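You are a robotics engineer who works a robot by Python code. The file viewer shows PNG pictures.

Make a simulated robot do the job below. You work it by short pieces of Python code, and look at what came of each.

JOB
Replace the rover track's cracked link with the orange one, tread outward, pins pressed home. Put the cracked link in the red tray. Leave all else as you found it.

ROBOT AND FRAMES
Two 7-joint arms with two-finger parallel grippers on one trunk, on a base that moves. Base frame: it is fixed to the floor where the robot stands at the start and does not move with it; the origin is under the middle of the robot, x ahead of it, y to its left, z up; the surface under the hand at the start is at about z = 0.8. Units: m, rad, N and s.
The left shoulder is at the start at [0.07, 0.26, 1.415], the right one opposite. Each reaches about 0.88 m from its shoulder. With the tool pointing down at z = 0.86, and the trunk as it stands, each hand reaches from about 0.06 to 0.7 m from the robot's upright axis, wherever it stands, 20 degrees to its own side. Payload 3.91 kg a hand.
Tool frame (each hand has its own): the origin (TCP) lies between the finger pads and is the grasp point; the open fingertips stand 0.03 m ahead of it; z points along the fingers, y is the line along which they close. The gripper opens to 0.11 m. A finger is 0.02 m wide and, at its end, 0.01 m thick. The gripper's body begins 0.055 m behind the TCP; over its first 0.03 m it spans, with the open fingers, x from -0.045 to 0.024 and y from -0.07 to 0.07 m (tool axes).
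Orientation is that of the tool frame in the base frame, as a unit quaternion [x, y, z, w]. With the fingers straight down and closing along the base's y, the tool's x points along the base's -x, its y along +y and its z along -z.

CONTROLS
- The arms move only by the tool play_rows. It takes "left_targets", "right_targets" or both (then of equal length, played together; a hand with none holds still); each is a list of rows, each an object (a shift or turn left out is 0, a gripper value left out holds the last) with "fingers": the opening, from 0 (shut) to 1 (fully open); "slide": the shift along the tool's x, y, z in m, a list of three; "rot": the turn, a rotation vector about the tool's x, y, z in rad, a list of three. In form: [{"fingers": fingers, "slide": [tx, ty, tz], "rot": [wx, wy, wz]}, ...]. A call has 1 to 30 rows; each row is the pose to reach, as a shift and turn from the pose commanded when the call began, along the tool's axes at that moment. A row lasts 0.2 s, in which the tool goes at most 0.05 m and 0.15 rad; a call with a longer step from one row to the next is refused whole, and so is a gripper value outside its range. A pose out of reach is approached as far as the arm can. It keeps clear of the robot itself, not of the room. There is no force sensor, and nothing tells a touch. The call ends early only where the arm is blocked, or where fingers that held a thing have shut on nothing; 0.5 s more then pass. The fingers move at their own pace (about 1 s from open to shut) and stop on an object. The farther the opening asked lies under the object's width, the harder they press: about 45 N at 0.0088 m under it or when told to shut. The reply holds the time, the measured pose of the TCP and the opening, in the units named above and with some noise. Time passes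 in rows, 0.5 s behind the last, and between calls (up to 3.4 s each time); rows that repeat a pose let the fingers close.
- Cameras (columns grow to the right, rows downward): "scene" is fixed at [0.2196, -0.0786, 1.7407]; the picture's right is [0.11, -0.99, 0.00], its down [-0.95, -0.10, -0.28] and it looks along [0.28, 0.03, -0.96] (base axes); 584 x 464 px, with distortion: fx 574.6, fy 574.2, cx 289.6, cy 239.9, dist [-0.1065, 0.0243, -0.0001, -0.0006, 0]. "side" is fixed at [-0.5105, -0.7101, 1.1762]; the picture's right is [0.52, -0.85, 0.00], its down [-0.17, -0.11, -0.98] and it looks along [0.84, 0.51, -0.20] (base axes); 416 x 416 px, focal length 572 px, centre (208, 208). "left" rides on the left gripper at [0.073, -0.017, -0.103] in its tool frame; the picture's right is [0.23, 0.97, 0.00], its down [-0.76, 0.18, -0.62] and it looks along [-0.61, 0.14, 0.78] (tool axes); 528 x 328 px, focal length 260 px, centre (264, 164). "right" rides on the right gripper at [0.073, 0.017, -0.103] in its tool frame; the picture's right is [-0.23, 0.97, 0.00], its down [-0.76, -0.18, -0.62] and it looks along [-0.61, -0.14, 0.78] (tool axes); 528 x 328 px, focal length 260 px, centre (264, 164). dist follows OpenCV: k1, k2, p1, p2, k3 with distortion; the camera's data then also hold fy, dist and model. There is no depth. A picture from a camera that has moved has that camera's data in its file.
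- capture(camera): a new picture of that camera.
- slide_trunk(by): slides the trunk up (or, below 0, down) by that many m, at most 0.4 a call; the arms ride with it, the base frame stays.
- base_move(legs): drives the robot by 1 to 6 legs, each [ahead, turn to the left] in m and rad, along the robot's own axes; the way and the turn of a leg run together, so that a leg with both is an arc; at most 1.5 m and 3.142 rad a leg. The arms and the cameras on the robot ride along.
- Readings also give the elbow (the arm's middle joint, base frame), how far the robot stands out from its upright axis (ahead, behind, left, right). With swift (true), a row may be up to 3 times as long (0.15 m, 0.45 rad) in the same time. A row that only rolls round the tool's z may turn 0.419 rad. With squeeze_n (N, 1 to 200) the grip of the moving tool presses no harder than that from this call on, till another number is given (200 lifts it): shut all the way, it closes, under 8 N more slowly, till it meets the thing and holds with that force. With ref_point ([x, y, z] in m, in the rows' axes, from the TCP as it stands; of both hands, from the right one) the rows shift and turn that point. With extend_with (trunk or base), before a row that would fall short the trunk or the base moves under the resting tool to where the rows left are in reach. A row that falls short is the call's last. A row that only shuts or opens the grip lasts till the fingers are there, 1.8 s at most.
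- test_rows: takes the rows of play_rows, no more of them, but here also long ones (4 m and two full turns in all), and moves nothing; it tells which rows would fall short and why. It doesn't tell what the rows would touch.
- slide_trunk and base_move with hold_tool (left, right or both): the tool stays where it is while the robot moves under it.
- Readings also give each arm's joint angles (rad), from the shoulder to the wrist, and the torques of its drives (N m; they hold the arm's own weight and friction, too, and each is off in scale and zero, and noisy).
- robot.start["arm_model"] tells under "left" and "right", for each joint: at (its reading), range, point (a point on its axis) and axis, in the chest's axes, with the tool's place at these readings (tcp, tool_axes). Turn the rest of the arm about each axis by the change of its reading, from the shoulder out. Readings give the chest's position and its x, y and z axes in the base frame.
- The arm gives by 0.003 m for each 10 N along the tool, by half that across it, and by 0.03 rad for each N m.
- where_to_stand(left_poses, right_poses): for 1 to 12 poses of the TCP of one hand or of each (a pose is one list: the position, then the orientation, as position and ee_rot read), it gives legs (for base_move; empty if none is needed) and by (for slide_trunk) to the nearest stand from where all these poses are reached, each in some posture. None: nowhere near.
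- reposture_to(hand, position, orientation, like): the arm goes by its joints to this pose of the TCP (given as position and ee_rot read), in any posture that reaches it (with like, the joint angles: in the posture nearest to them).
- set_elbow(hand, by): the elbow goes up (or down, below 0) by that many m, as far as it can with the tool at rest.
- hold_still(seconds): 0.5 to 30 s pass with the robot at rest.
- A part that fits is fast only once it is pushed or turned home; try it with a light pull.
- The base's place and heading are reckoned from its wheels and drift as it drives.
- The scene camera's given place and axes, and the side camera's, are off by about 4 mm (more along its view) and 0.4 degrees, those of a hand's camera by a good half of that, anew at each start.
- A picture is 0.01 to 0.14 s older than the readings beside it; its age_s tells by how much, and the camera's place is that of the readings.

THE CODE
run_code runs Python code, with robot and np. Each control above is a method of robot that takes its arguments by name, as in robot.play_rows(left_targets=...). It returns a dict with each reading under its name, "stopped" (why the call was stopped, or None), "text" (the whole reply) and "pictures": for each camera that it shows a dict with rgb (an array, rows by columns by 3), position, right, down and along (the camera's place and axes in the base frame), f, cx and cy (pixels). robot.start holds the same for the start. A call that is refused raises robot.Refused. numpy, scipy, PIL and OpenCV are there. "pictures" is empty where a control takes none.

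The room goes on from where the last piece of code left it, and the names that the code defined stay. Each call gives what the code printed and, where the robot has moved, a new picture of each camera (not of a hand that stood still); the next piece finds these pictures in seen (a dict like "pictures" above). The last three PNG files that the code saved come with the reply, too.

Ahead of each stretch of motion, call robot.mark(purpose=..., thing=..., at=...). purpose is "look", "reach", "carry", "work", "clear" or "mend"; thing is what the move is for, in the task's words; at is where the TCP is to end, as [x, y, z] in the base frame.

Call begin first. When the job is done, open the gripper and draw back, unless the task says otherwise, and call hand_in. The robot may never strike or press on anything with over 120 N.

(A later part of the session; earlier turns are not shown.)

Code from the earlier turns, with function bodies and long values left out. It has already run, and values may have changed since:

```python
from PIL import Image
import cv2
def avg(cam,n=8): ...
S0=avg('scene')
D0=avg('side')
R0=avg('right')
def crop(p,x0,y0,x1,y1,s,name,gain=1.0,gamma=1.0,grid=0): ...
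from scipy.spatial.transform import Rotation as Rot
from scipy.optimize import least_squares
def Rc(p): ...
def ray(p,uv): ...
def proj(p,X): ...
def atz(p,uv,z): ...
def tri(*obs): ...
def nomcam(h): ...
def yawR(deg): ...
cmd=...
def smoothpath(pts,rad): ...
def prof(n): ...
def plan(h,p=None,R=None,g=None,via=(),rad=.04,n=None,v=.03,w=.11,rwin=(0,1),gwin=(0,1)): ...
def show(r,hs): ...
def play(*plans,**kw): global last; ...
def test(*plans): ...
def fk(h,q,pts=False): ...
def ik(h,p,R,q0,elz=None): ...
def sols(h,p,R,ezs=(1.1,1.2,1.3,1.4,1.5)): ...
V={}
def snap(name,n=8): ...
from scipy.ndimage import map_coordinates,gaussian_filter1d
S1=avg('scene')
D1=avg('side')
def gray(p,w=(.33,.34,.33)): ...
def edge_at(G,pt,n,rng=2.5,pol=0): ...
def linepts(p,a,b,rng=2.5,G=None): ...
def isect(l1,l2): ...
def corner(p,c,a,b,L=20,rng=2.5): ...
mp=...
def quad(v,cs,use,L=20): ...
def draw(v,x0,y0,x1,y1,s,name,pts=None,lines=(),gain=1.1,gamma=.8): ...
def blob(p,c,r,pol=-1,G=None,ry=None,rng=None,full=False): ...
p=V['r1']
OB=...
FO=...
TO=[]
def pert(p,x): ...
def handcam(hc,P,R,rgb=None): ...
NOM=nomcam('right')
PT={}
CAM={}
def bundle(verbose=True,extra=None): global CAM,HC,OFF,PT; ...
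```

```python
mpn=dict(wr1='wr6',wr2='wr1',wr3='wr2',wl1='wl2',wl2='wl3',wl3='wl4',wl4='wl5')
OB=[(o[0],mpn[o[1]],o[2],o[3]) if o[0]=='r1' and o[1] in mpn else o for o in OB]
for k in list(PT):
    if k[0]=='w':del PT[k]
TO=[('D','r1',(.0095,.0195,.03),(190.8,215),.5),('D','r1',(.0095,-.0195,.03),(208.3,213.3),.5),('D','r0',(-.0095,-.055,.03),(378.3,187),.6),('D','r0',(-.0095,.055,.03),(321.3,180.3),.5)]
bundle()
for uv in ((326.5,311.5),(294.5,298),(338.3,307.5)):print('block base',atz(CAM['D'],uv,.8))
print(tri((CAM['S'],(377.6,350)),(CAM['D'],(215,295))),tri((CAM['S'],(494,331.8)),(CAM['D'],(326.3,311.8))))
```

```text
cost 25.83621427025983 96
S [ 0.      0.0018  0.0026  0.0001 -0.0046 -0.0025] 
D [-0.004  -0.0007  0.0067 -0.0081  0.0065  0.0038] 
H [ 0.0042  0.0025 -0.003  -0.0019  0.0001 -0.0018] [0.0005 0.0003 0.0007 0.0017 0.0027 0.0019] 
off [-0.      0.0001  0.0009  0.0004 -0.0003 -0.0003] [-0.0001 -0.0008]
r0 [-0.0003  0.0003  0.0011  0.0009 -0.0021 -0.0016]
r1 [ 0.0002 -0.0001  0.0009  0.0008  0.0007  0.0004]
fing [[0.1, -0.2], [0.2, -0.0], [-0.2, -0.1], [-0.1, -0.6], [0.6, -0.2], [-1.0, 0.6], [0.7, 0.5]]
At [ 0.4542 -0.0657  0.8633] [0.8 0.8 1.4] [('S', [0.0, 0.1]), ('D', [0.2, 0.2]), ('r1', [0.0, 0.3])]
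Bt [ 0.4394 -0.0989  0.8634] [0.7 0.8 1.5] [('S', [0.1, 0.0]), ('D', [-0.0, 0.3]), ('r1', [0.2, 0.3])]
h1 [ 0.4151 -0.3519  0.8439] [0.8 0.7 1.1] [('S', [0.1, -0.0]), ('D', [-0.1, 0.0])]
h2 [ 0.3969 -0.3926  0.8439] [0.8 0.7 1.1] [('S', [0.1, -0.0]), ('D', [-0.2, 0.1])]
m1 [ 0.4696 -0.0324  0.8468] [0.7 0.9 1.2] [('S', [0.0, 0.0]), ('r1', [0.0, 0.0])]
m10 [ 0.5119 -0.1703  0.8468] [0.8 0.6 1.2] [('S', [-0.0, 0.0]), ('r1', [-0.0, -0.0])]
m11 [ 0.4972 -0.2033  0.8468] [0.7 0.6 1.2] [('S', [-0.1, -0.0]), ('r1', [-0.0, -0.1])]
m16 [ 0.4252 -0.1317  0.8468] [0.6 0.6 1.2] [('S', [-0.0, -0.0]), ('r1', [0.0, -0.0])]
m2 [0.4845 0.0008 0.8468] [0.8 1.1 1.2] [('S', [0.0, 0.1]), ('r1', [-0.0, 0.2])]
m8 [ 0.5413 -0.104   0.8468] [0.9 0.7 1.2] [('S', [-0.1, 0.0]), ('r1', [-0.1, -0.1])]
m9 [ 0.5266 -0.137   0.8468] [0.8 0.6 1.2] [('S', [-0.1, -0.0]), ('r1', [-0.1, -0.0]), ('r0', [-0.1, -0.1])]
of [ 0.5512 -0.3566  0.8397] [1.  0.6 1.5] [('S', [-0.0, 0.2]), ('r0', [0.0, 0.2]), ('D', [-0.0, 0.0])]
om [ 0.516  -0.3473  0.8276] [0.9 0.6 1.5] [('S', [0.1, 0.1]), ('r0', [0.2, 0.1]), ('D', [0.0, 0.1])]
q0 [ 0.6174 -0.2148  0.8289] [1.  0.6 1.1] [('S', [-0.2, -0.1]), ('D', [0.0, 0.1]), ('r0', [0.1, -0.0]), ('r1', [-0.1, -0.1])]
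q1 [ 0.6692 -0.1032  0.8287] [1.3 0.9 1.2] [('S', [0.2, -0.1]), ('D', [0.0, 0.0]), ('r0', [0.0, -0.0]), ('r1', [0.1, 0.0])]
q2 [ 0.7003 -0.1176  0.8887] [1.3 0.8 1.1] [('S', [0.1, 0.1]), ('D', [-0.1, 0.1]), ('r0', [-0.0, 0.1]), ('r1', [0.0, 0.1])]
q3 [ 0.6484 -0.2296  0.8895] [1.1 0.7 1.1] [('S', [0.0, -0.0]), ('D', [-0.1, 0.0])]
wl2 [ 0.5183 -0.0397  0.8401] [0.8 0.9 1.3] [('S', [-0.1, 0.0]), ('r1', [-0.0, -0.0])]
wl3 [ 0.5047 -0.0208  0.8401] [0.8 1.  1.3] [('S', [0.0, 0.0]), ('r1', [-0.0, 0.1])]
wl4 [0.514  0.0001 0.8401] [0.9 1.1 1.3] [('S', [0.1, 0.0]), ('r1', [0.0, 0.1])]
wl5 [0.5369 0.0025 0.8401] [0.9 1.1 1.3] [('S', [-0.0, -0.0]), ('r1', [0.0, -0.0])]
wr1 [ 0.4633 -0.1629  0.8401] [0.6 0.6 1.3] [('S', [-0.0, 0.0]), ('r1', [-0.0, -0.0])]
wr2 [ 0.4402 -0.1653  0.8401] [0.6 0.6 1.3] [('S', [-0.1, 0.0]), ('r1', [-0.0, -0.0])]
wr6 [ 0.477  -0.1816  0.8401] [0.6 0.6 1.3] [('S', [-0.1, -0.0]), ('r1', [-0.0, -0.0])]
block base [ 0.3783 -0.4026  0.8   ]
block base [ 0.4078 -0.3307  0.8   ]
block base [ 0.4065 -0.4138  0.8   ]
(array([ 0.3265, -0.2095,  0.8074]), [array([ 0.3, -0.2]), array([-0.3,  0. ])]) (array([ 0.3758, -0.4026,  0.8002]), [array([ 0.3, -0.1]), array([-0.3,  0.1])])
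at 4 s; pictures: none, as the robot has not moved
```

```python
B=np.array([.4394,-.0989]);A=np.array([.4542,-.0657]);ZG=.8778
robot.mark(purpose='reach',thing='right pin of the cracked link',at=[*B,ZG])
r=play(plan('right',[*B,ZG],g=.03,via=[[*B,.91]],v=.02))
p=snap('r2');crop(p,150,20,380,220,5,'a.png',1.1,.8,10)
D2=avg('side');crop(D2,165,195,235,275,12,'b.png',1.2,.8,10)
```

```text
t 5.2 stopped None
right pos [0.4395, -0.0981, 0.8765] err mm [ 0.1  0.8 -1.3] rot err [-0.0006 -0.0028 -0.0004] open 0.031
   q [1.203, 0.171, -2.032, 1.473, -1.012, -0.314, 1.714] tau [18.31, 0.06, 5.47, 0.51, 0.17, 0.02, -0.06] elbow [0.4155, -0.2952, 1.2647]
chest [0.0003, -0.0009, 1.4157]
cam in cmd frame [ 0.071   0.0168 -0.1002] fk-cmd [ 0.0009  0.     -0.0005]
at 5 s; pictures: scene, right, side, a.png, b.png
```

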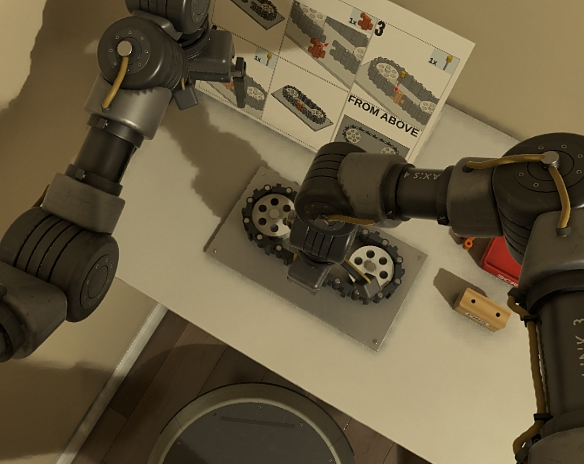

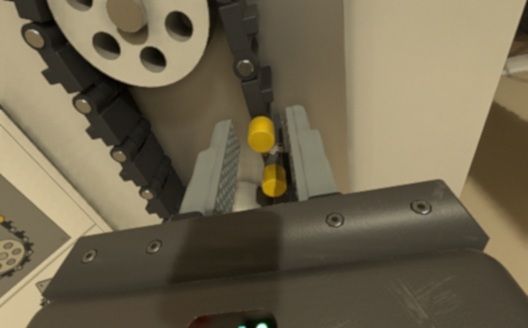

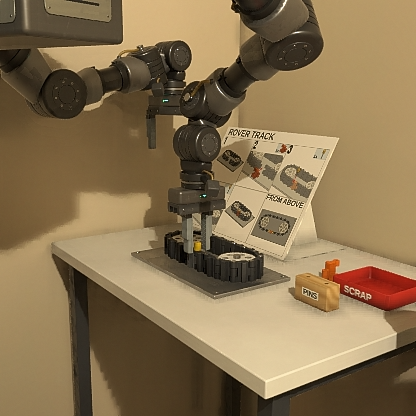

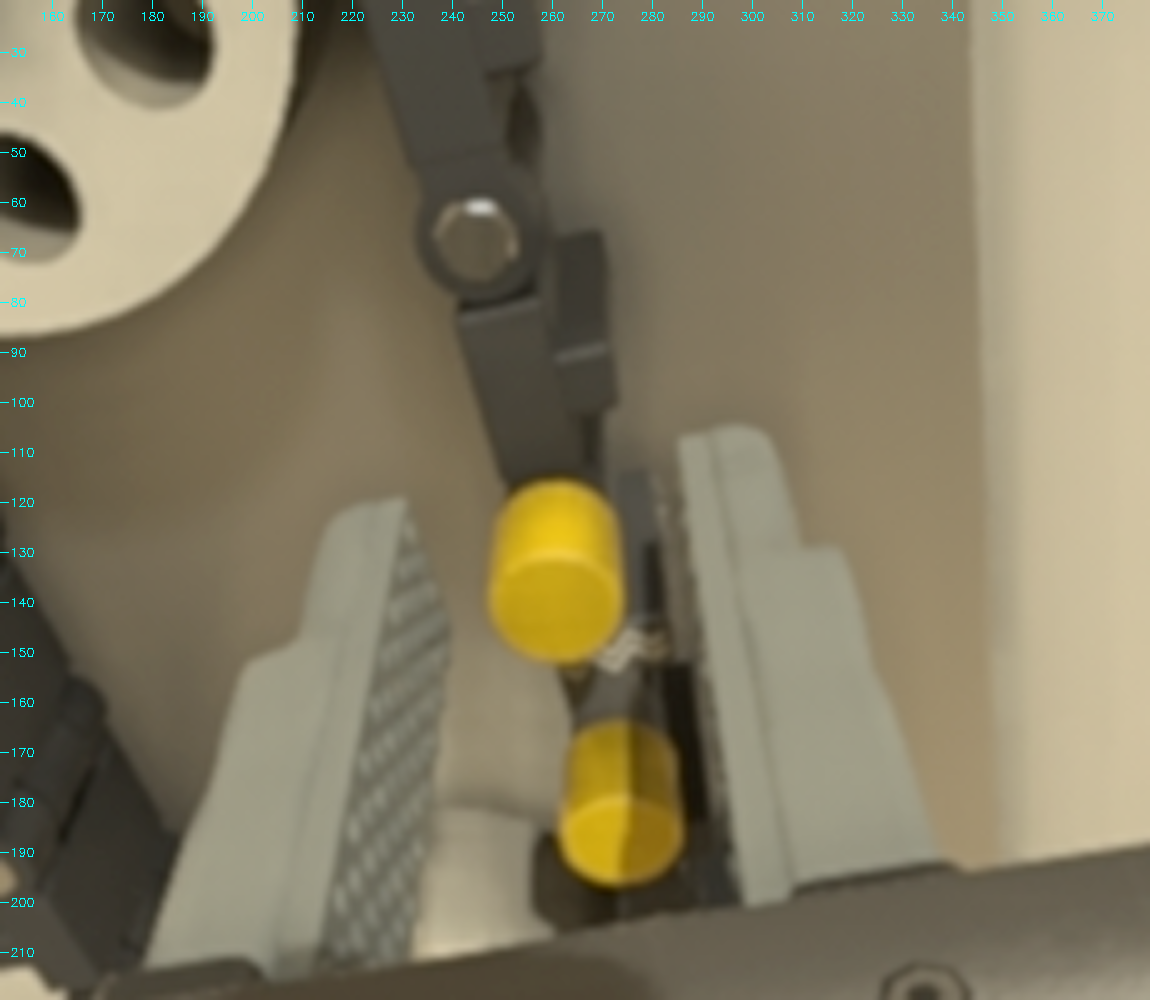

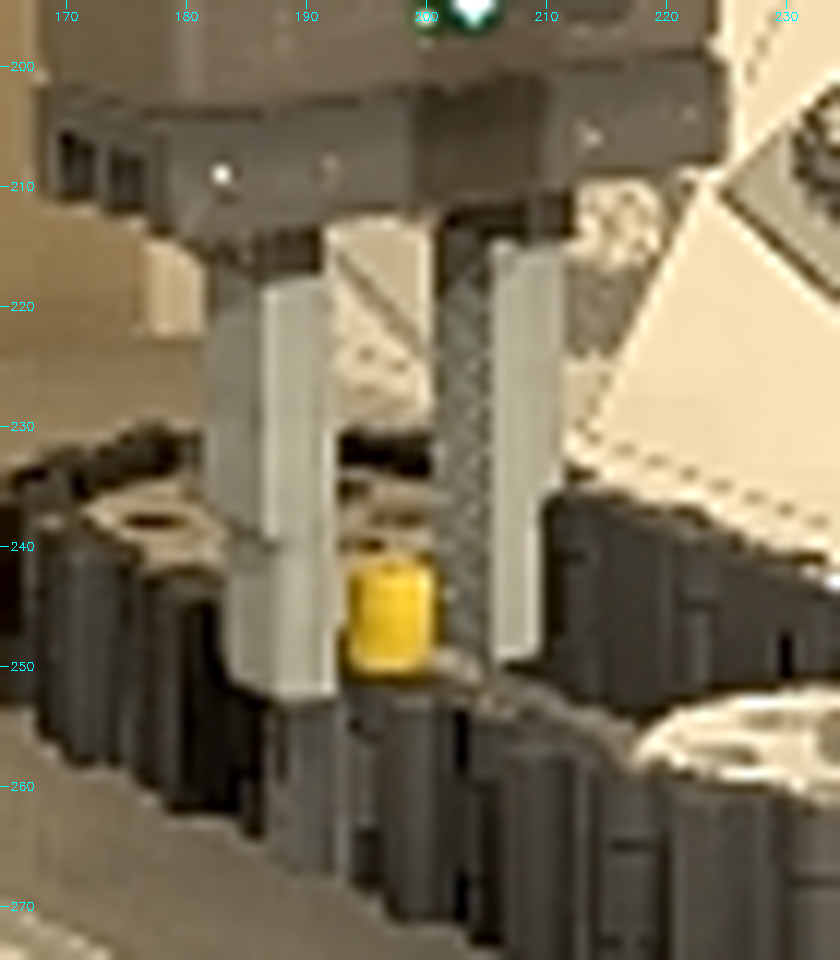

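```python
def circ(c,r,n=40,t0=0,t1=2*np.pi):
    t=np.linspace(t0,t1,n);return np.array(c)+r*np.stack([np.cos(t),np.sin(t),0*t],1)
def fitcirc(cam,c,r,pol,rng=2.5,G=None,arc=None):
    G=gray(cam) if G is None else G;U=proj(cam,circ(c,r,41) if arc is None else circ(c,r,31,*arc))[:-1];c0=proj(cam,c);T=np.gradient(U,axis=0);N=np.stack([T[:,1],-T[:,0]],1);N/=np.linalg.norm(N,axis=1)[:,None];N*=np.sign(((U-c0)*N).sum(1))[:,None]
    q=np.zeros(3)
    for it in range(3):
        E=[]
        for u,n in zip(U,N):
            e,m=edge_at(G,u+q[:2]+q[2]*n,n,rng if it==0 else 1.2,pol)
            if e is not None and m>1.5:E.append((*n,e))
        if len(E)<len(U)*.6:return None
        E=np.array(E);s=least_squares(lambda d:np.r_[E[:,:2]@d[:2]+d[2]-E[:,2],(q[2]+d[2])*.5],[0,0,0],loss='soft_l1',f_scale=.15);q+=s.x
    return c0+q[:2],q,np.median(np.abs(s.fun)),len(E)
def allpts():
    P=dict(PT)
    for o in OB:
        if o[0]=='S' and o[1] not in P and o[1][0] in 'mw':P[o[1]]=atz(CAM['S'],o[2],PT['m1'][2] if o[1][0]=='m' else PT['wr1'][2])
    return P
def guess(v):
    c=V[v]['cmd'];return handcam(HC,c['p']+OFF[:3],(Rot.from_rotvec(OFF[3:])*c['R']).as_matrix(),V[v]['rgb'])
def handmask(g):
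    M=np.zeros((328,528),np.uint8)
    cv2.fillPoly(M,[np.array([(80,235),(442,177),(491,238),(528,328),(20,328)])],1)
    for s in(1,-1):
        pts=[(x,s*(g/2+t),z) for x in(-.0105,.0105) for t,z in((0,.03),(.01,.03),(0,-.055),(.016,-.055),(.016,0))]
        cv2.fillConvexPoly(M,cv2.convexHull(proj(HC,pts).astype(np.int32)),1)
    return cv2.dilate(M,np.ones((5,5)))
def auto(v,skip=(),pre='mwh'):
    global OB
    OB=[o for o in OB if not(o[0]==v and o[1][0] in pre)]
    cam=guess(v);M=handmask(V[v]['read']['right_opening']);out=[]
    for n,X in allpts().items():
        if n[0] not in pre or n in skip:continue
        if (X-cam['position'])@cam['along']<.05:continue
        r_,pol,sg={'m':(.0044,-1,.4),'w':(.0063,1,.2),'h':(.0033,1,.2)}[n[0]]
        U=proj(cam,circ(X,r_)).round().astype(int)
        if U.min()<4 or U[:,0].max()>523 or U[:,1].max()>323 or M[U[:,1],U[:,0]].any():continue
        o=fitcirc(cam,X,r_,pol,3)
        if o is None or o[2]>.25 or abs(o[1][2])>1:continue
        OB.append((v,n,o[0],sg));out.append((n,o[1].round(1).tolist()))
    print(v,out)
auto('r1');auto('r2')
FO+=[('r2',1,-.0155,(230.7,118.7)),('r2',1,.0155,(284.8,106.8))]
TO+=[('D','r2',(.0095,.0155,.03),(192.5,252.5),.5),('D','r2',(.0095,-.0155,.03),(205.4,249.8),.5)]
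OB+=[('r2','Bt',np.array((260.7,141.)),.5),('r2','At',np.array((273.6,187.5)),.5)]
bundle()
def cyl(cam,c,r,z0,z1):
    U=np.vstack([proj(cam,circ([*c[:2],z],r)) for z in(z0,z1)]);H=cv2.convexHull(U.astype(np.float32))[:,0];return np.vstack([H,H[:1]])
c=CAM['r2'];draw('r2',220,100,310,205,10,'a.png',[],[cyl(c,PT[k],.0075,.846,.8635) for k in('At','Bt')])
print('B in tool',c['R'].T@(PT['Bt']-c['P']))
```

```text
r1 [('m1', [0.1, 0.0, 0.2]), ('m10', [0.2, 0.1, -0.3]), ('m11', [0.2, 0.1, -0.4]), ('m16', [0.3, 0.1, -0.2]), ('m2', [0.2, -0.1, 0.0]), ('m8', [0.2, 0.1, -0.2]), ('m9', [0.2, 0.1, -0.2]), ('wl3', [0.1, 0.0, 0.1]), ('wl4', [0.0, -0.0, 0.1]), ('wl5', [0.1, 0.1, 0.2]), ('wr1', [0.3, 0.1, 0.4]), ('wr6', [0.3, 0.2, 0.4])]
r2 [('m10', [-1.6, 1.3, -0.5]), ('m11', [-2.7, 0.6, -0.6]), ('m16', [0.3, 1.0, -0.4]), ('m9', [-1.2, 1.5, -0.5]), ('wr1', [-0.6, 0.8, 1.0])]
cost 36.099939679375304 120
S [ 0.0004  0.0018  0.0024  0.0004 -0.0043 -0.0024] 
D [-0.0017 -0.0006  0.0053 -0.0072  0.0061  0.0045] 
H [ 0.0042  0.0023 -0.0033 -0.0028 -0.     -0.0019] [0.0004 0.0003 0.0007 0.0016 0.0024 0.0019] 
off [ 0.      0.0003  0.0003  0.0003 -0.0007 -0.0003] [-0.     -0.0011]
r0 [-0.0003  0.0004  0.0007  0.001  -0.002  -0.0016]
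r1 [0.0002 0.0001 0.0008 0.0008 0.0002 0.0003]
r2 [ 0.0001  0.0004 -0.0008 -0.0003 -0.0021 -0.0004]
fing [[0.0, -0.3], [0.2, 0.0], [-0.2, -0.3], [-0.1, -0.7], [0.6, -0.3], [-0.9, 0.4], [0.7, 0.5], [0.7, -0.1], [-1.0, 0.8]]
At [ 0.4545 -0.0656  0.8631] [0.6 0.7 1.1] [('S', [0.1, 0.0]), ('D', [0.1, 0.4]), ('r1', [-0.2, 0.1]), ('r2', [0.1, 0.1])]
Bt [ 0.4395 -0.0987  0.8633] [0.6 0.6 1.2] [('S', [0.1, 0.0]), ('D', [-0.2, 0.4]), ('r1', [0.1, 0.1]), ('r2', [-0.0, 0.1])]
h1 [ 0.4152 -0.3516  0.8439] [0.7 0.6 1. ] [('S', [0.1, -0.0]), ('D', [-0.1, 0.0])]
h2 [ 0.397  -0.3922  0.8439] [0.8 0.7 1. ] [('S', [0.1, -0.0]), ('D', [-0.2, 0.1])]
m1 [ 0.4695 -0.0323  0.8474] [0.6 0.8 1. ] [('S', [0.0, 0.0]), ('r1', [0.0, 0.1])]
m10 [ 0.5118 -0.17    0.8474] [0.6 0.4 1. ] [('S', [-0.0, -0.0]), ('r1', [-0.1, 0.0]), ('r2', [0.1, -0.1])]
m11 [ 0.4972 -0.203   0.8474] [0.6 0.4 1. ] [('S', [-0.1, -0.0]), ('r1', [-0.2, -0.1]), ('r2', [0.1, -0.0])]
m16 [ 0.4251 -0.1314  0.8474] [0.4 0.5 1. ] [('S', [-0.1, -0.0]), ('r1', [0.2, -0.0]), ('r2', [-0.1, -0.0])]
m2 [0.4845 0.0009 0.8473] [0.7 0.9 1. ] [('S', [0.1, 0.1]), ('r1', [-0.0, 0.2])]
m8 [ 0.5411 -0.1038  0.8474] [0.8 0.6 1. ] [('S', [-0.1, 0.0]), ('r1', [-0.1, 0.0])]
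m9 [ 0.5265 -0.1368  0.8474] [0.7 0.5 1. ] [('S', [-0.0, -0.0]), ('r0', [0.1, -0.1]), ('r1', [-0.2, 0.0]), ('r2', [0.1, -0.1])]
of [ 0.5512 -0.3562  0.8398] [0.9 0.6 1.5] [('S', [-0.0, 0.2]), ('r0', [0.1, 0.2]), ('D', [0.0, 0.0])]
om [ 0.516  -0.3469  0.8277] [0.8 0.6 1.4] [('S', [0.1, 0.1]), ('r0', [0.2, 0.1]), ('D', [0.0, 0.1])]
q0 [ 0.6173 -0.2145  0.829 ] [0.9 0.5 1. ] [('S', [-0.2, -0.1]), ('D', [0.0, 0.1]), ('r0', [0.1, -0.0]), ('r1', [-0.1, -0.1])]
q1 [ 0.669  -0.1029  0.829 ] [1.1 0.7 1.1] [('S', [0.2, -0.1]), ('D', [-0.0, 0.0]), ('r0', [0.0, -0.1]), ('r1', [0.1, 0.0])]
q2 [ 0.7002 -0.1174  0.8889] [1.1 0.7 1. ] [('S', [0.1, 0.1]), ('D', [-0.1, 0.1]), ('r0', [-0.1, 0.1]), ('r1', [0.0, 0.1])]
q3 [ 0.6483 -0.2293  0.8896] [1.  0.6 1.1] [('S', [0.0, -0.0]), ('D', [-0.0, 0.0])]
wl3 [ 0.5047 -0.0206  0.8403] [0.7 0.8 1.1] [('S', [-0.0, 0.0]), ('r1', [-0.0, 0.0])]
wl4 [0.514  0.0003 0.8403] [0.7 0.9 1.1] [('S', [0.0, 0.0]), ('r1', [0.0, 0.0])]
wl5 [0.537  0.0027 0.8403] [0.8 0.9 1.1] [('S', [-0.1, -0.0]), ('r1', [-0.0, -0.0])]
wr1 [ 0.4634 -0.1625  0.8403] [0.5 0.4 1.1] [('S', [-0.1, 0.0]), ('r1', [0.1, -0.0]), ('r2', [-0.1, -0.0])]
wr6 [ 0.4771 -0.1813  0.8403] [0.6 0.4 1.1] [('S', [-0.2, -0.0]), ('r1', [-0.0, -0.0])]
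B in tool [ 0.0002 -0.0001  0.0137]
at 5 s; pictures: a.png
```

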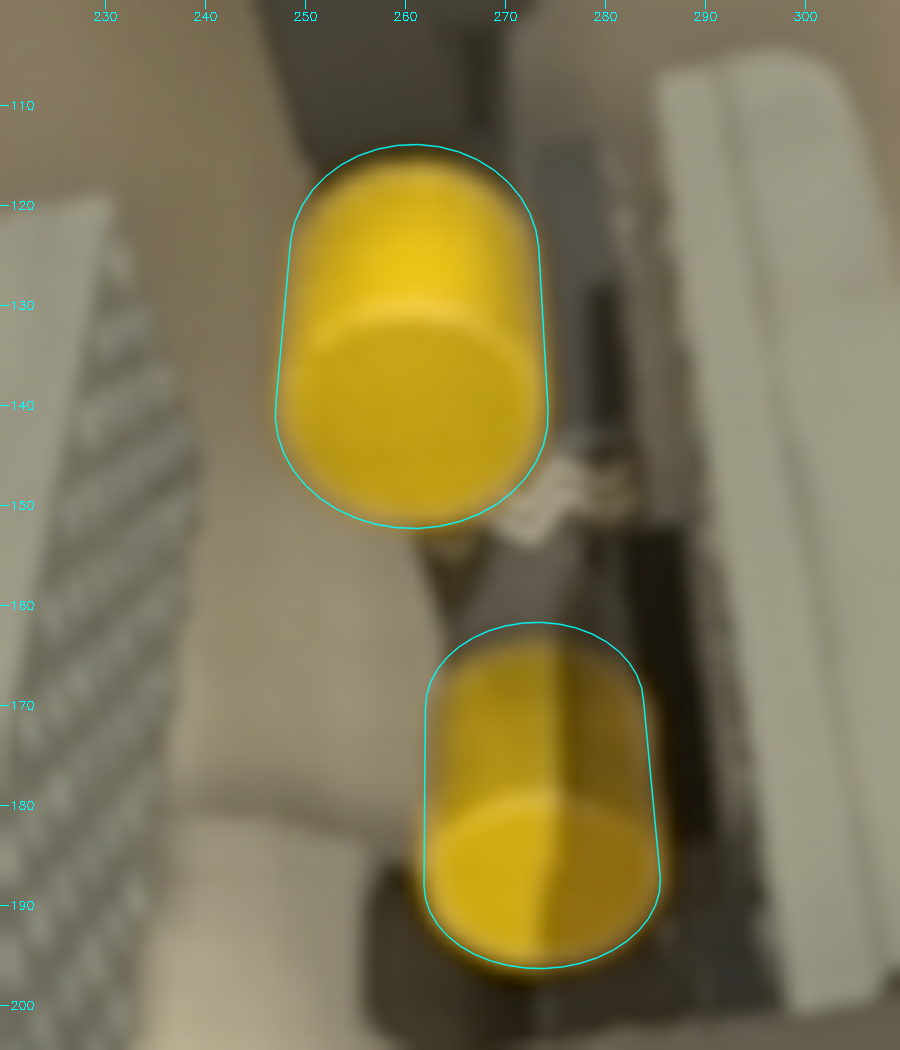

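```python
def grip(g,n=1,**kw):
    c=cmd['right'];return play(dict(h='right',rows=[dict(fingers=g/.11)]*n,p=c['p'],R=c['R'],g=g),**kw)
robot.mark(purpose='work',thing='right pin of the cracked link',at=[*B,ZG+.055])
r=grip(0.)
p=snap('r3');crop(p,190,50,340,210,6,'a.png',1.1,.8,10)
if .010<r['right_opening']<.018:
    r=play(plan('right',[*B,ZG+.055],n=10))
    p=snap('r4');crop(p,190,30,340,190,6,'b.png',1.1,.8,10)
    D4=avg('side');crop(D4,165,195,235,275,12,'c.png',1.2,.8,10)
```

```text
t 5.9 stopped None
right pos [0.4393, -0.0981, 0.8763] err mm [-0.1  0.8 -1.5] rot err [-0.0012 -0.0055  0.004 ] open 0.013
   q [1.201, 0.171, -2.032, 1.473, -1.012, -0.318, 1.714] tau [18.91, -0.94, 5.36, 0.95, 0.02, -0.18, 0.01] elbow [0.4155, -0.2952, 1.2647]
chest [-0.0, -0.0007, 1.4157]
cam in cmd frame [ 0.071   0.0171 -0.1   ] fk-cmd [ 0.0002  0.     -0.0013]
t 8.3 stopped None
right pos [0.4396, -0.0993, 0.9321] err mm [ 0.2 -0.4 -0.7] rot err [ 0.0022 -0.0034  0.004 ] open 0.0127
   q [1.304, 0.201, -1.99, 1.635, -1.112, -0.293, 1.838] tau [19.24, -0.31, 5.62, 1.1, 0.08, -0.01, 0.01] elbow [0.4292, -0.3073, 1.3037]
chest [0.0001, -0.0006, 1.4146]
cam in cmd frame [ 0.0715  0.0177 -0.0997] fk-cmd [ 0.0001 -0.     -0.0009]
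at 8 s; pictures: scene, right, side, a.png, b.png, c.png
```

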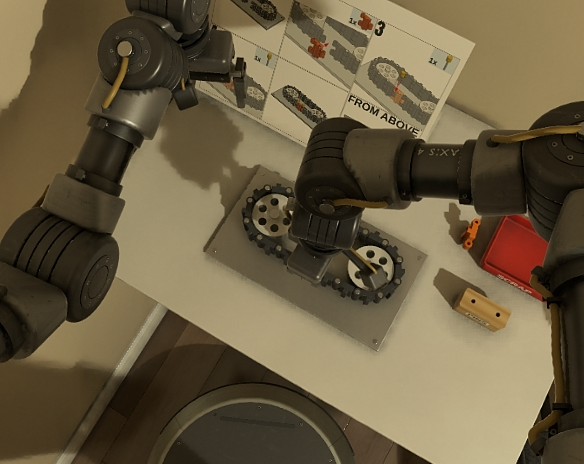

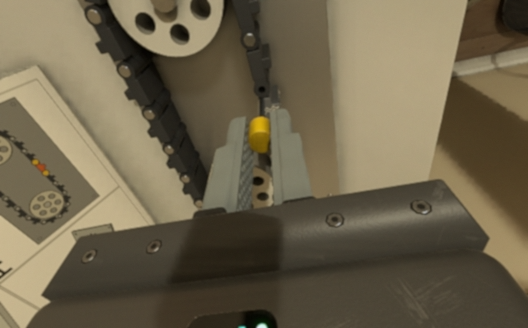

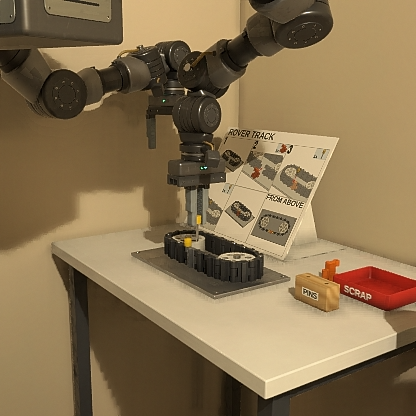

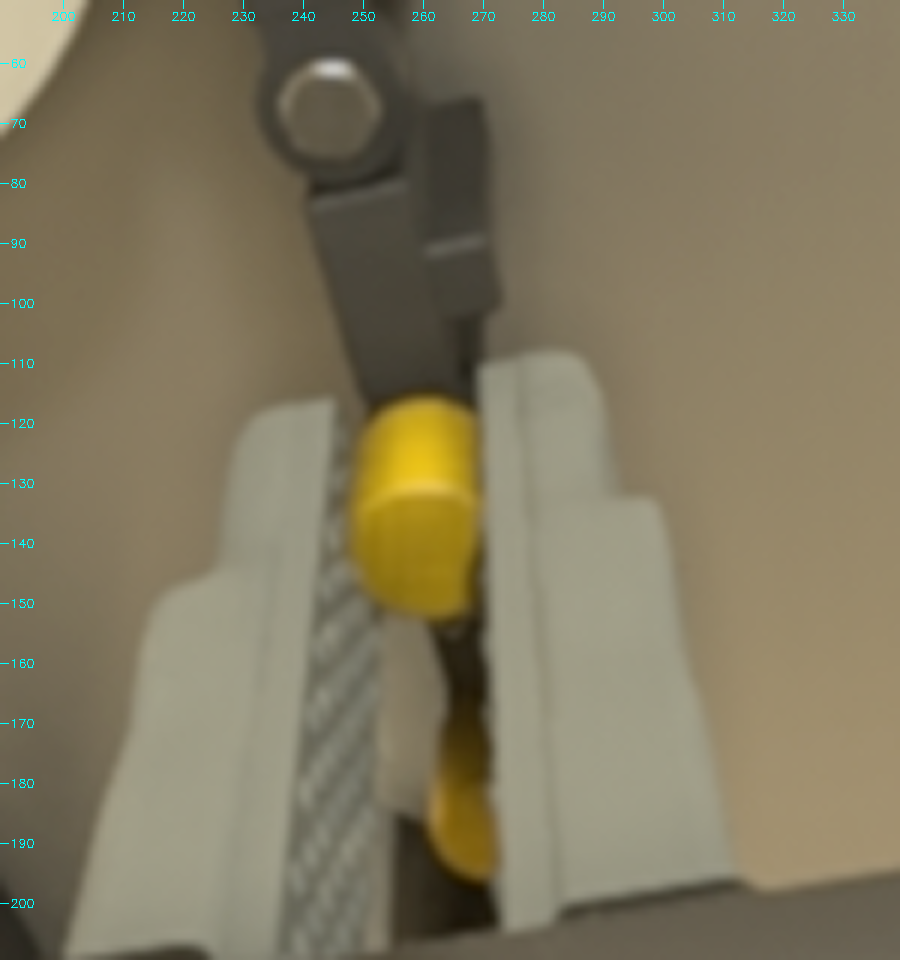

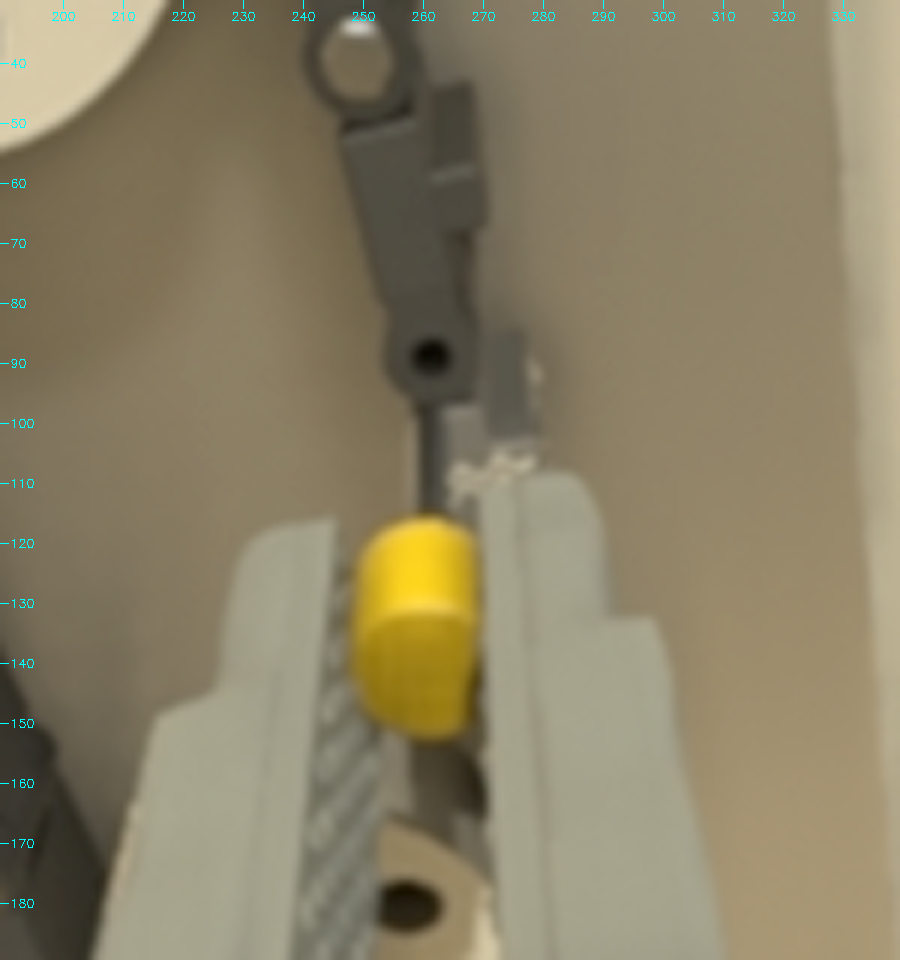

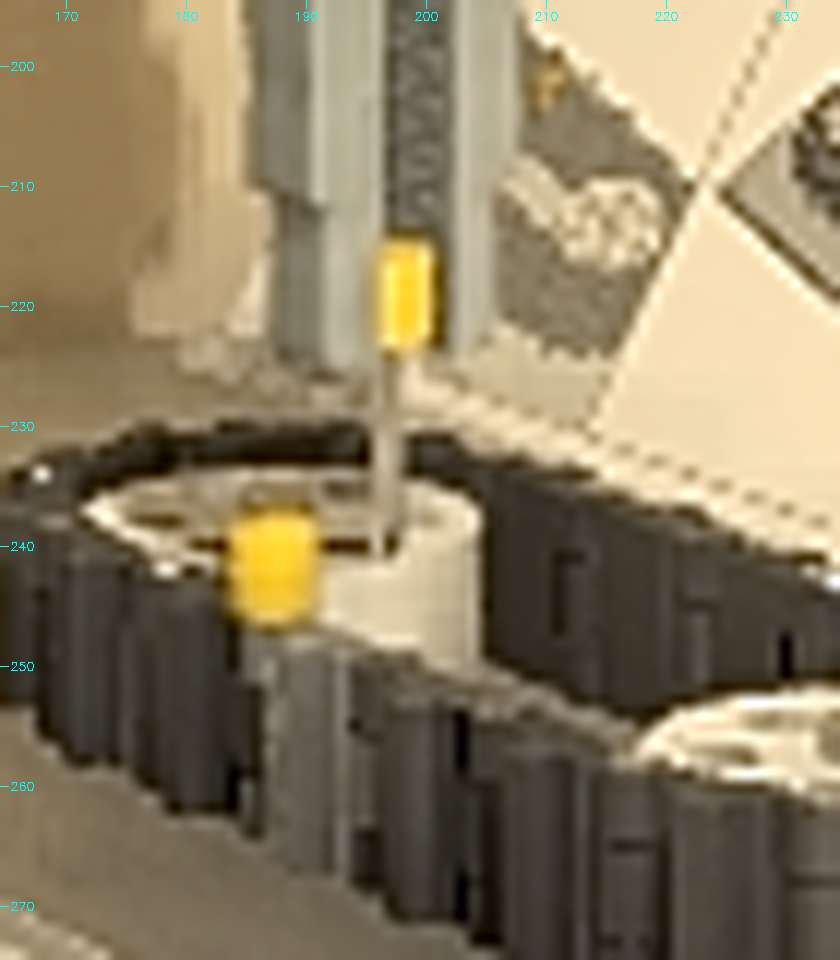

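```python
auto('r3');auto('r4');bundle(False)
o=fitcirc(CAM['r4'],[*B,.846],.0024,1);print(o,atz(CAM['r4'],o[0],.846))
H2=PT['h2'][:2];H1=PT['h1'][:2]
robot.mark(purpose='carry',thing='right pin, to the PINS block',at=[*H2,.879])
r=play(plan('right',[*H2,.918],via=[[B[0],B[1]-.03,.95],[*H2,.95]],rad=.03,v=.04))
p=snap('r5');crop(p,200,30,330,170,7,'a.png',1.1,.8,10)
D5=avg('side');crop(D5,290,235,360,315,12,'b.png',1.1,.8,10)
```

```text
r3 [('m10', [-1.1, 0.8, -0.5]), ('m11', [-1.9, 0.3, -0.7]), ('m16', [-0.3, 1.0, -0.3]), ('m8', [-0.5, 1.3, -0.4]), ('m9', [-0.9, 1.0, -0.5]), ('wr1', [-0.8, 0.5, 0.9]), ('wr6', [-0.9, 0.4, 1.0])]
r4 [('m10', [0.1, -0.8, -0.4]), ('m11', [0.1, -1.0, -0.4]), ('m16', [-0.1, -0.9, -0.5]), ('m8', [0.3, -0.6, -0.4]), ('m9', [0.1, -0.7, -0.3]), ('wr1', [0.1, -0.7, 0.5]), ('wr6', [0.1, -0.8, 0.6]), ('m7', [0.2, -0.5, -0.3])]
cost 45.862758861640884 162
S [ 0.0008  0.0011  0.0018  0.0009 -0.004  -0.0018] 
D [-0.0008 -0.001   0.0045 -0.0069  0.0059  0.0051] 
H [ 0.0042  0.0022 -0.0032 -0.0031 -0.0005 -0.0019] [0.0004 0.0003 0.0007 0.0016 0.0022 0.0018] 
off [ 0.      0.0003 -0.0003  0.0004 -0.0017  0.0008] [-0.    -0.001]
r0 [-0.0003  0.0005  0.0003  0.0011 -0.002  -0.0012]
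r1 [0.0002 0.0001 0.0005 0.0007 0.     0.001 ]
r2 [ 0.0001  0.0003 -0.001  -0.0003 -0.0024  0.0003]
r3 [-0.0001  0.0003 -0.0013 -0.0007 -0.0044  0.0027]
r4 [ 0.0002  0.0002 -0.0001  0.002  -0.0035  0.0028]
fing [[0.1, -0.3], [0.3, 0.0], [-0.2, -0.3], [-0.1, -0.7], [0.6, -0.3], [-0.9, 0.4], [0.7, 0.6], [0.7, -0.1], [-1.0, 0.8]]
(array([261.4389,  89.1448]), array([-0.2507,  1.1044, -0.0448]), np.float64(0.03670801798194953), 40) [ 0.4401 -0.0983  0.846 ]
t 11.0 stopped None
right pos [0.3988, -0.391, 0.9206] err mm [1.6 1.2 2.6] rot err [-0.0006 -0.0028  0.004 ] open 0.0127
   q [1.302, 0.934, -2.093, 1.808, -0.873, -0.316, 1.218] tau [14.29, 2.61, 4.87, 0.47, 0.09, -0.07, 0.09] elbow [0.3021, -0.5486, 1.3361]
chest [-0.0002, -0.0008, 1.4151]
cam in cmd frame [ 0.0714  0.0158 -0.1032] fk-cmd [ 0.0006 -0.0004  0.0019]
at 11 s; pictures: scene, right, side, a.png, b.png
```

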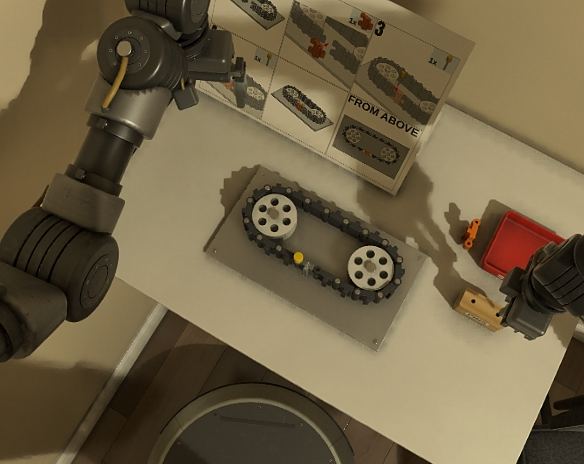

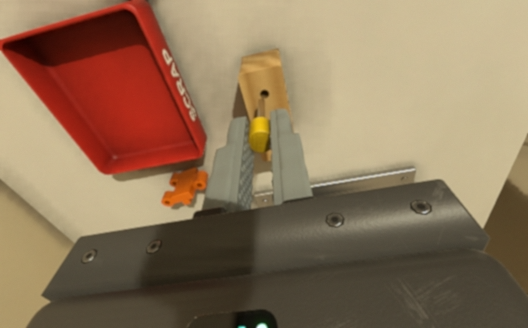

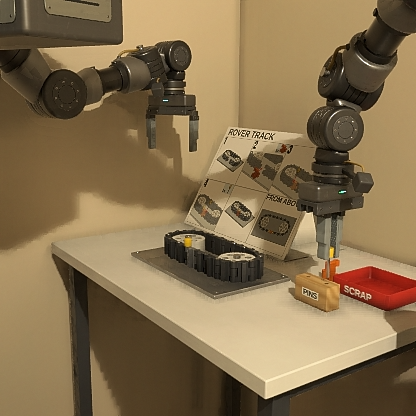

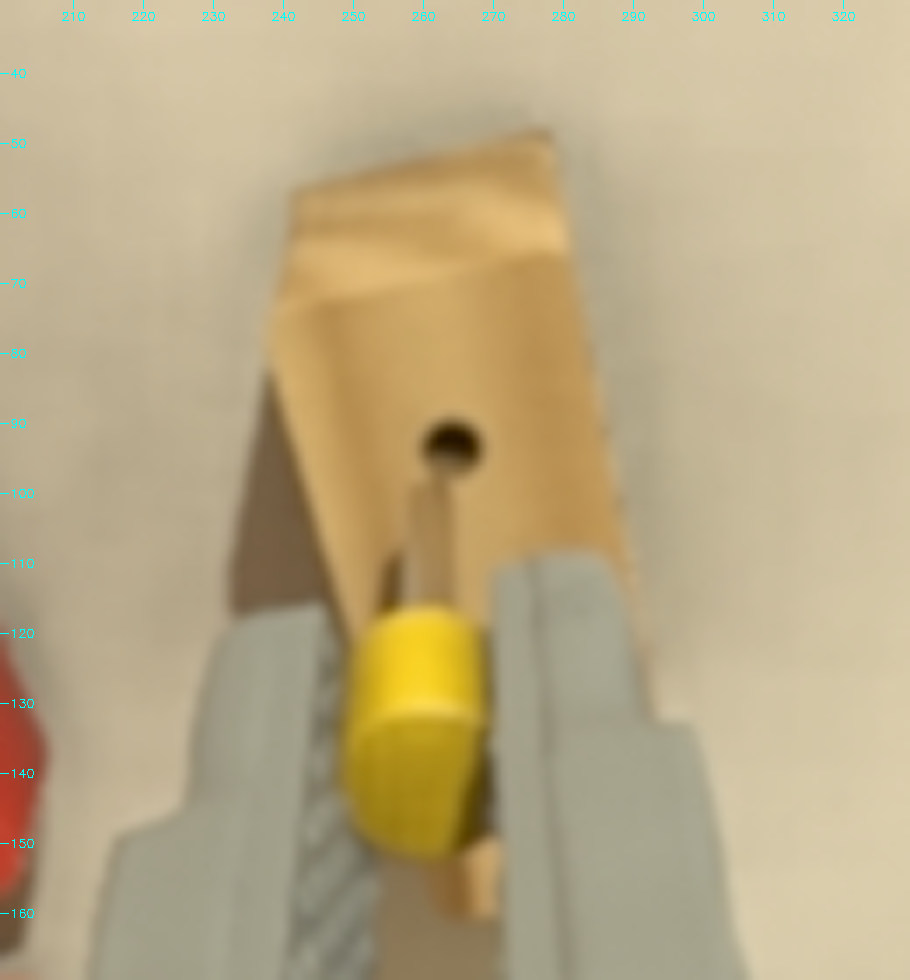

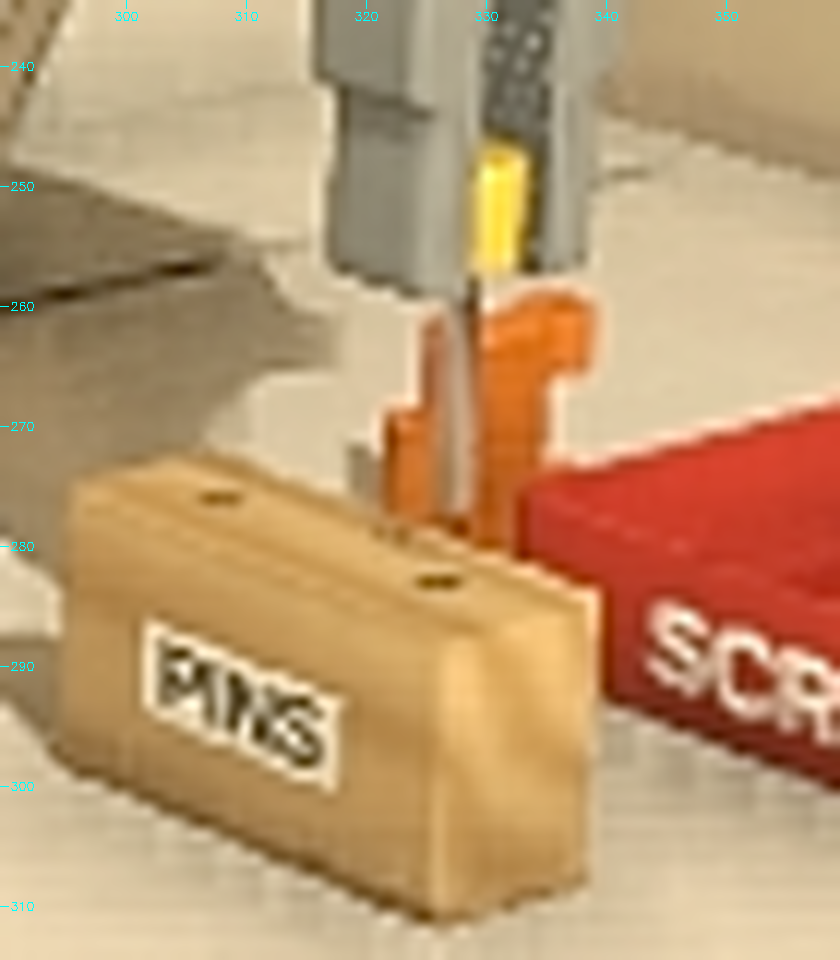

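```python
def attool(uv,z): return atz(HC,uv,z)
print('axis px',[(z,proj(HC,[.0002,-.0002,z])) for z in(.0137,.0307,.05,.0667)])
hb=blob(V['r5'],(264.1,93.4),4.2,1,full=True);print(hb)
for z in(.075,.076,.077):print(attool(hb[:2],z))
OB.append(('r5','h2',hb[:2],.3))
TO+=[('D','r5',(.0002,-.0002,.0667),(327.3,277.7),.5),('D','r4',(.0002,-.0002,.0667),(196.7,240.7),.5)]
bundle(False);print(PT['h2'],PT['h1'],PT['Bt'],PT['At'])
c=CAM['r5'];print(c['R'].T@(PT['h2']-c['P']))
def toolcyl(c,r,z0,z1):return cyl(HC,c,r,z0,z1)
draw('r5',235,80,290,160,13,'a.png',[],[toolcyl((.0002,-.0002),.0073,.0137,.0297),toolcyl((.0002,-.0002),.002,.0307,.064)])
crop(V['r5'],150,155,220,220,12,'b.png',1.1,.8,10)
```

```text
axis px [(0.0137, array([260.4919, 141.159 ])), (0.0307, array([260.7004, 125.4969])), (0.05, array([260.898 , 110.6565])), (0.0667, array([261.043 ,  99.7725]))]
[264.0589  93.8264   4.0284   0.0708  -0.0634]
[0.0005 0.0021 0.075 ]
[0.0001 0.002  0.076 ]
[-0.0003  0.0019  0.077 ]
cost 56.530461624261264 174
S [ 0.0004  0.001   0.0005  0.0013 -0.0049 -0.0032] 
D [-0.0002  0.0022  0.0045 -0.007   0.0062  0.0029] 
H [ 0.0041  0.0023 -0.0031 -0.003   0.0002 -0.0007] [0.0004 0.0003 0.0006 0.0016 0.0022 0.0017] 
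off [ 0.0002  0.0004  0.0002  0.0003 -0.0018  0.0011] [-0.     -0.0008]
r0 [-0.0004  0.0007  0.0005  0.0012 -0.0017 -0.001 ]
r1 [0.0003 0.0002 0.0007 0.0009 0.     0.0008]
r2 [ 0.0002  0.0005 -0.0009 -0.0003 -0.0024  0.0003]
r3 [-0.0001  0.0004 -0.0012 -0.0007 -0.0045  0.0027]
r4 [ 0.0002  0.0004  0.0001  0.0021 -0.0034  0.0028]
r5 [ 0.0012  0.0005  0.0016 -0.0007 -0.0028  0.0035]
fing [[0.1, -0.2], [0.3, 0.1], [-0.2, -0.4], [-0.1, -0.7], [0.6, -0.2], [-0.9, 0.4], [0.8, 0.6], [0.7, -0.0], [-1.0, 0.8]]
[ 0.3966 -0.3914  0.8441] [ 0.415  -0.351   0.8441] [ 0.4395 -0.0988  0.8633] [ 0.4545 -0.0657  0.863 ]
[0.0005 0.002  0.0755]
at 11 s; pictures: a.png, b.png
```

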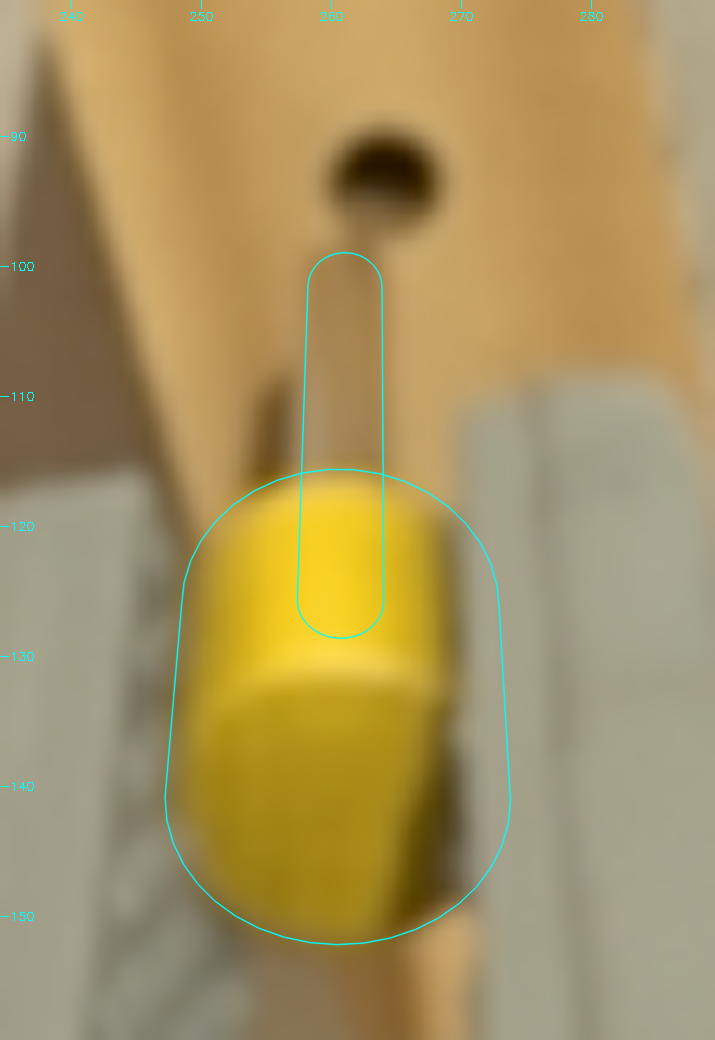

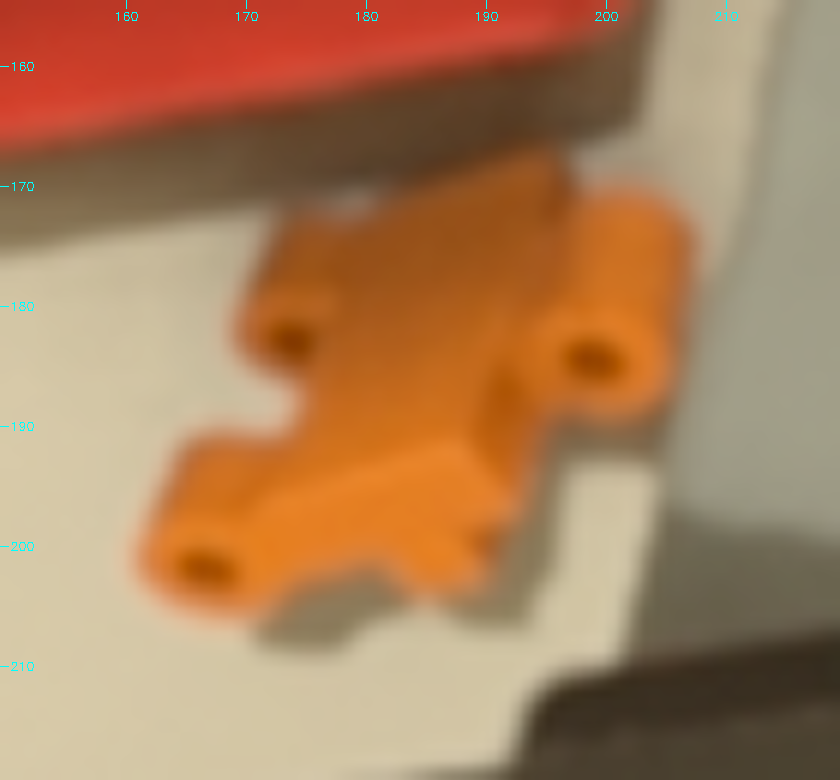

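```python
OB+=[('r5','of',np.array((166.7,201.9)),.3),('r5','om',np.array((199.0,184.4)),.3)]
def rel(d,**kw):
    c=cmd['right'];return plan('right',c['p']+c['R'].apply(d),**kw)
def relvia(d,via,**kw):
    c=cmd['right'];return plan('right',c['p']+c['R'].apply(d),via=[c['p']+c['R'].apply(x) for x in via],**kw)
r=play(rel([.0004,.0022,.007],n=3))
p=snap('r6');crop(p,230,70,295,135,14,'a.png',1.1,.8,10)
D6=avg('side');crop(D6,300,245,350,300,16,'b.png',1.1,.8,10)
```

```text
t 11.9 stopped None
right pos [0.3944, -0.3892, 0.9118] err mm [-0.6  2.4  0.8] rot err [0.     0.     0.0013] open 0.0127
   q [1.279, 0.929, -2.093, 1.799, -0.855, -0.326, 1.213] tau [14.05, 3.15, 4.13, 0.71, 0.06, -0.04, 0.09] elbow [0.3033, -0.5477, 1.3299]
chest [0.0001, -0.0007, 1.4151]
cam in cmd frame [ 0.0709  0.0157 -0.103 ] fk-cmd [-0.001   0.0005  0.0006]
at 12 s; pictures: scene, right, side, a.png, b.png
```

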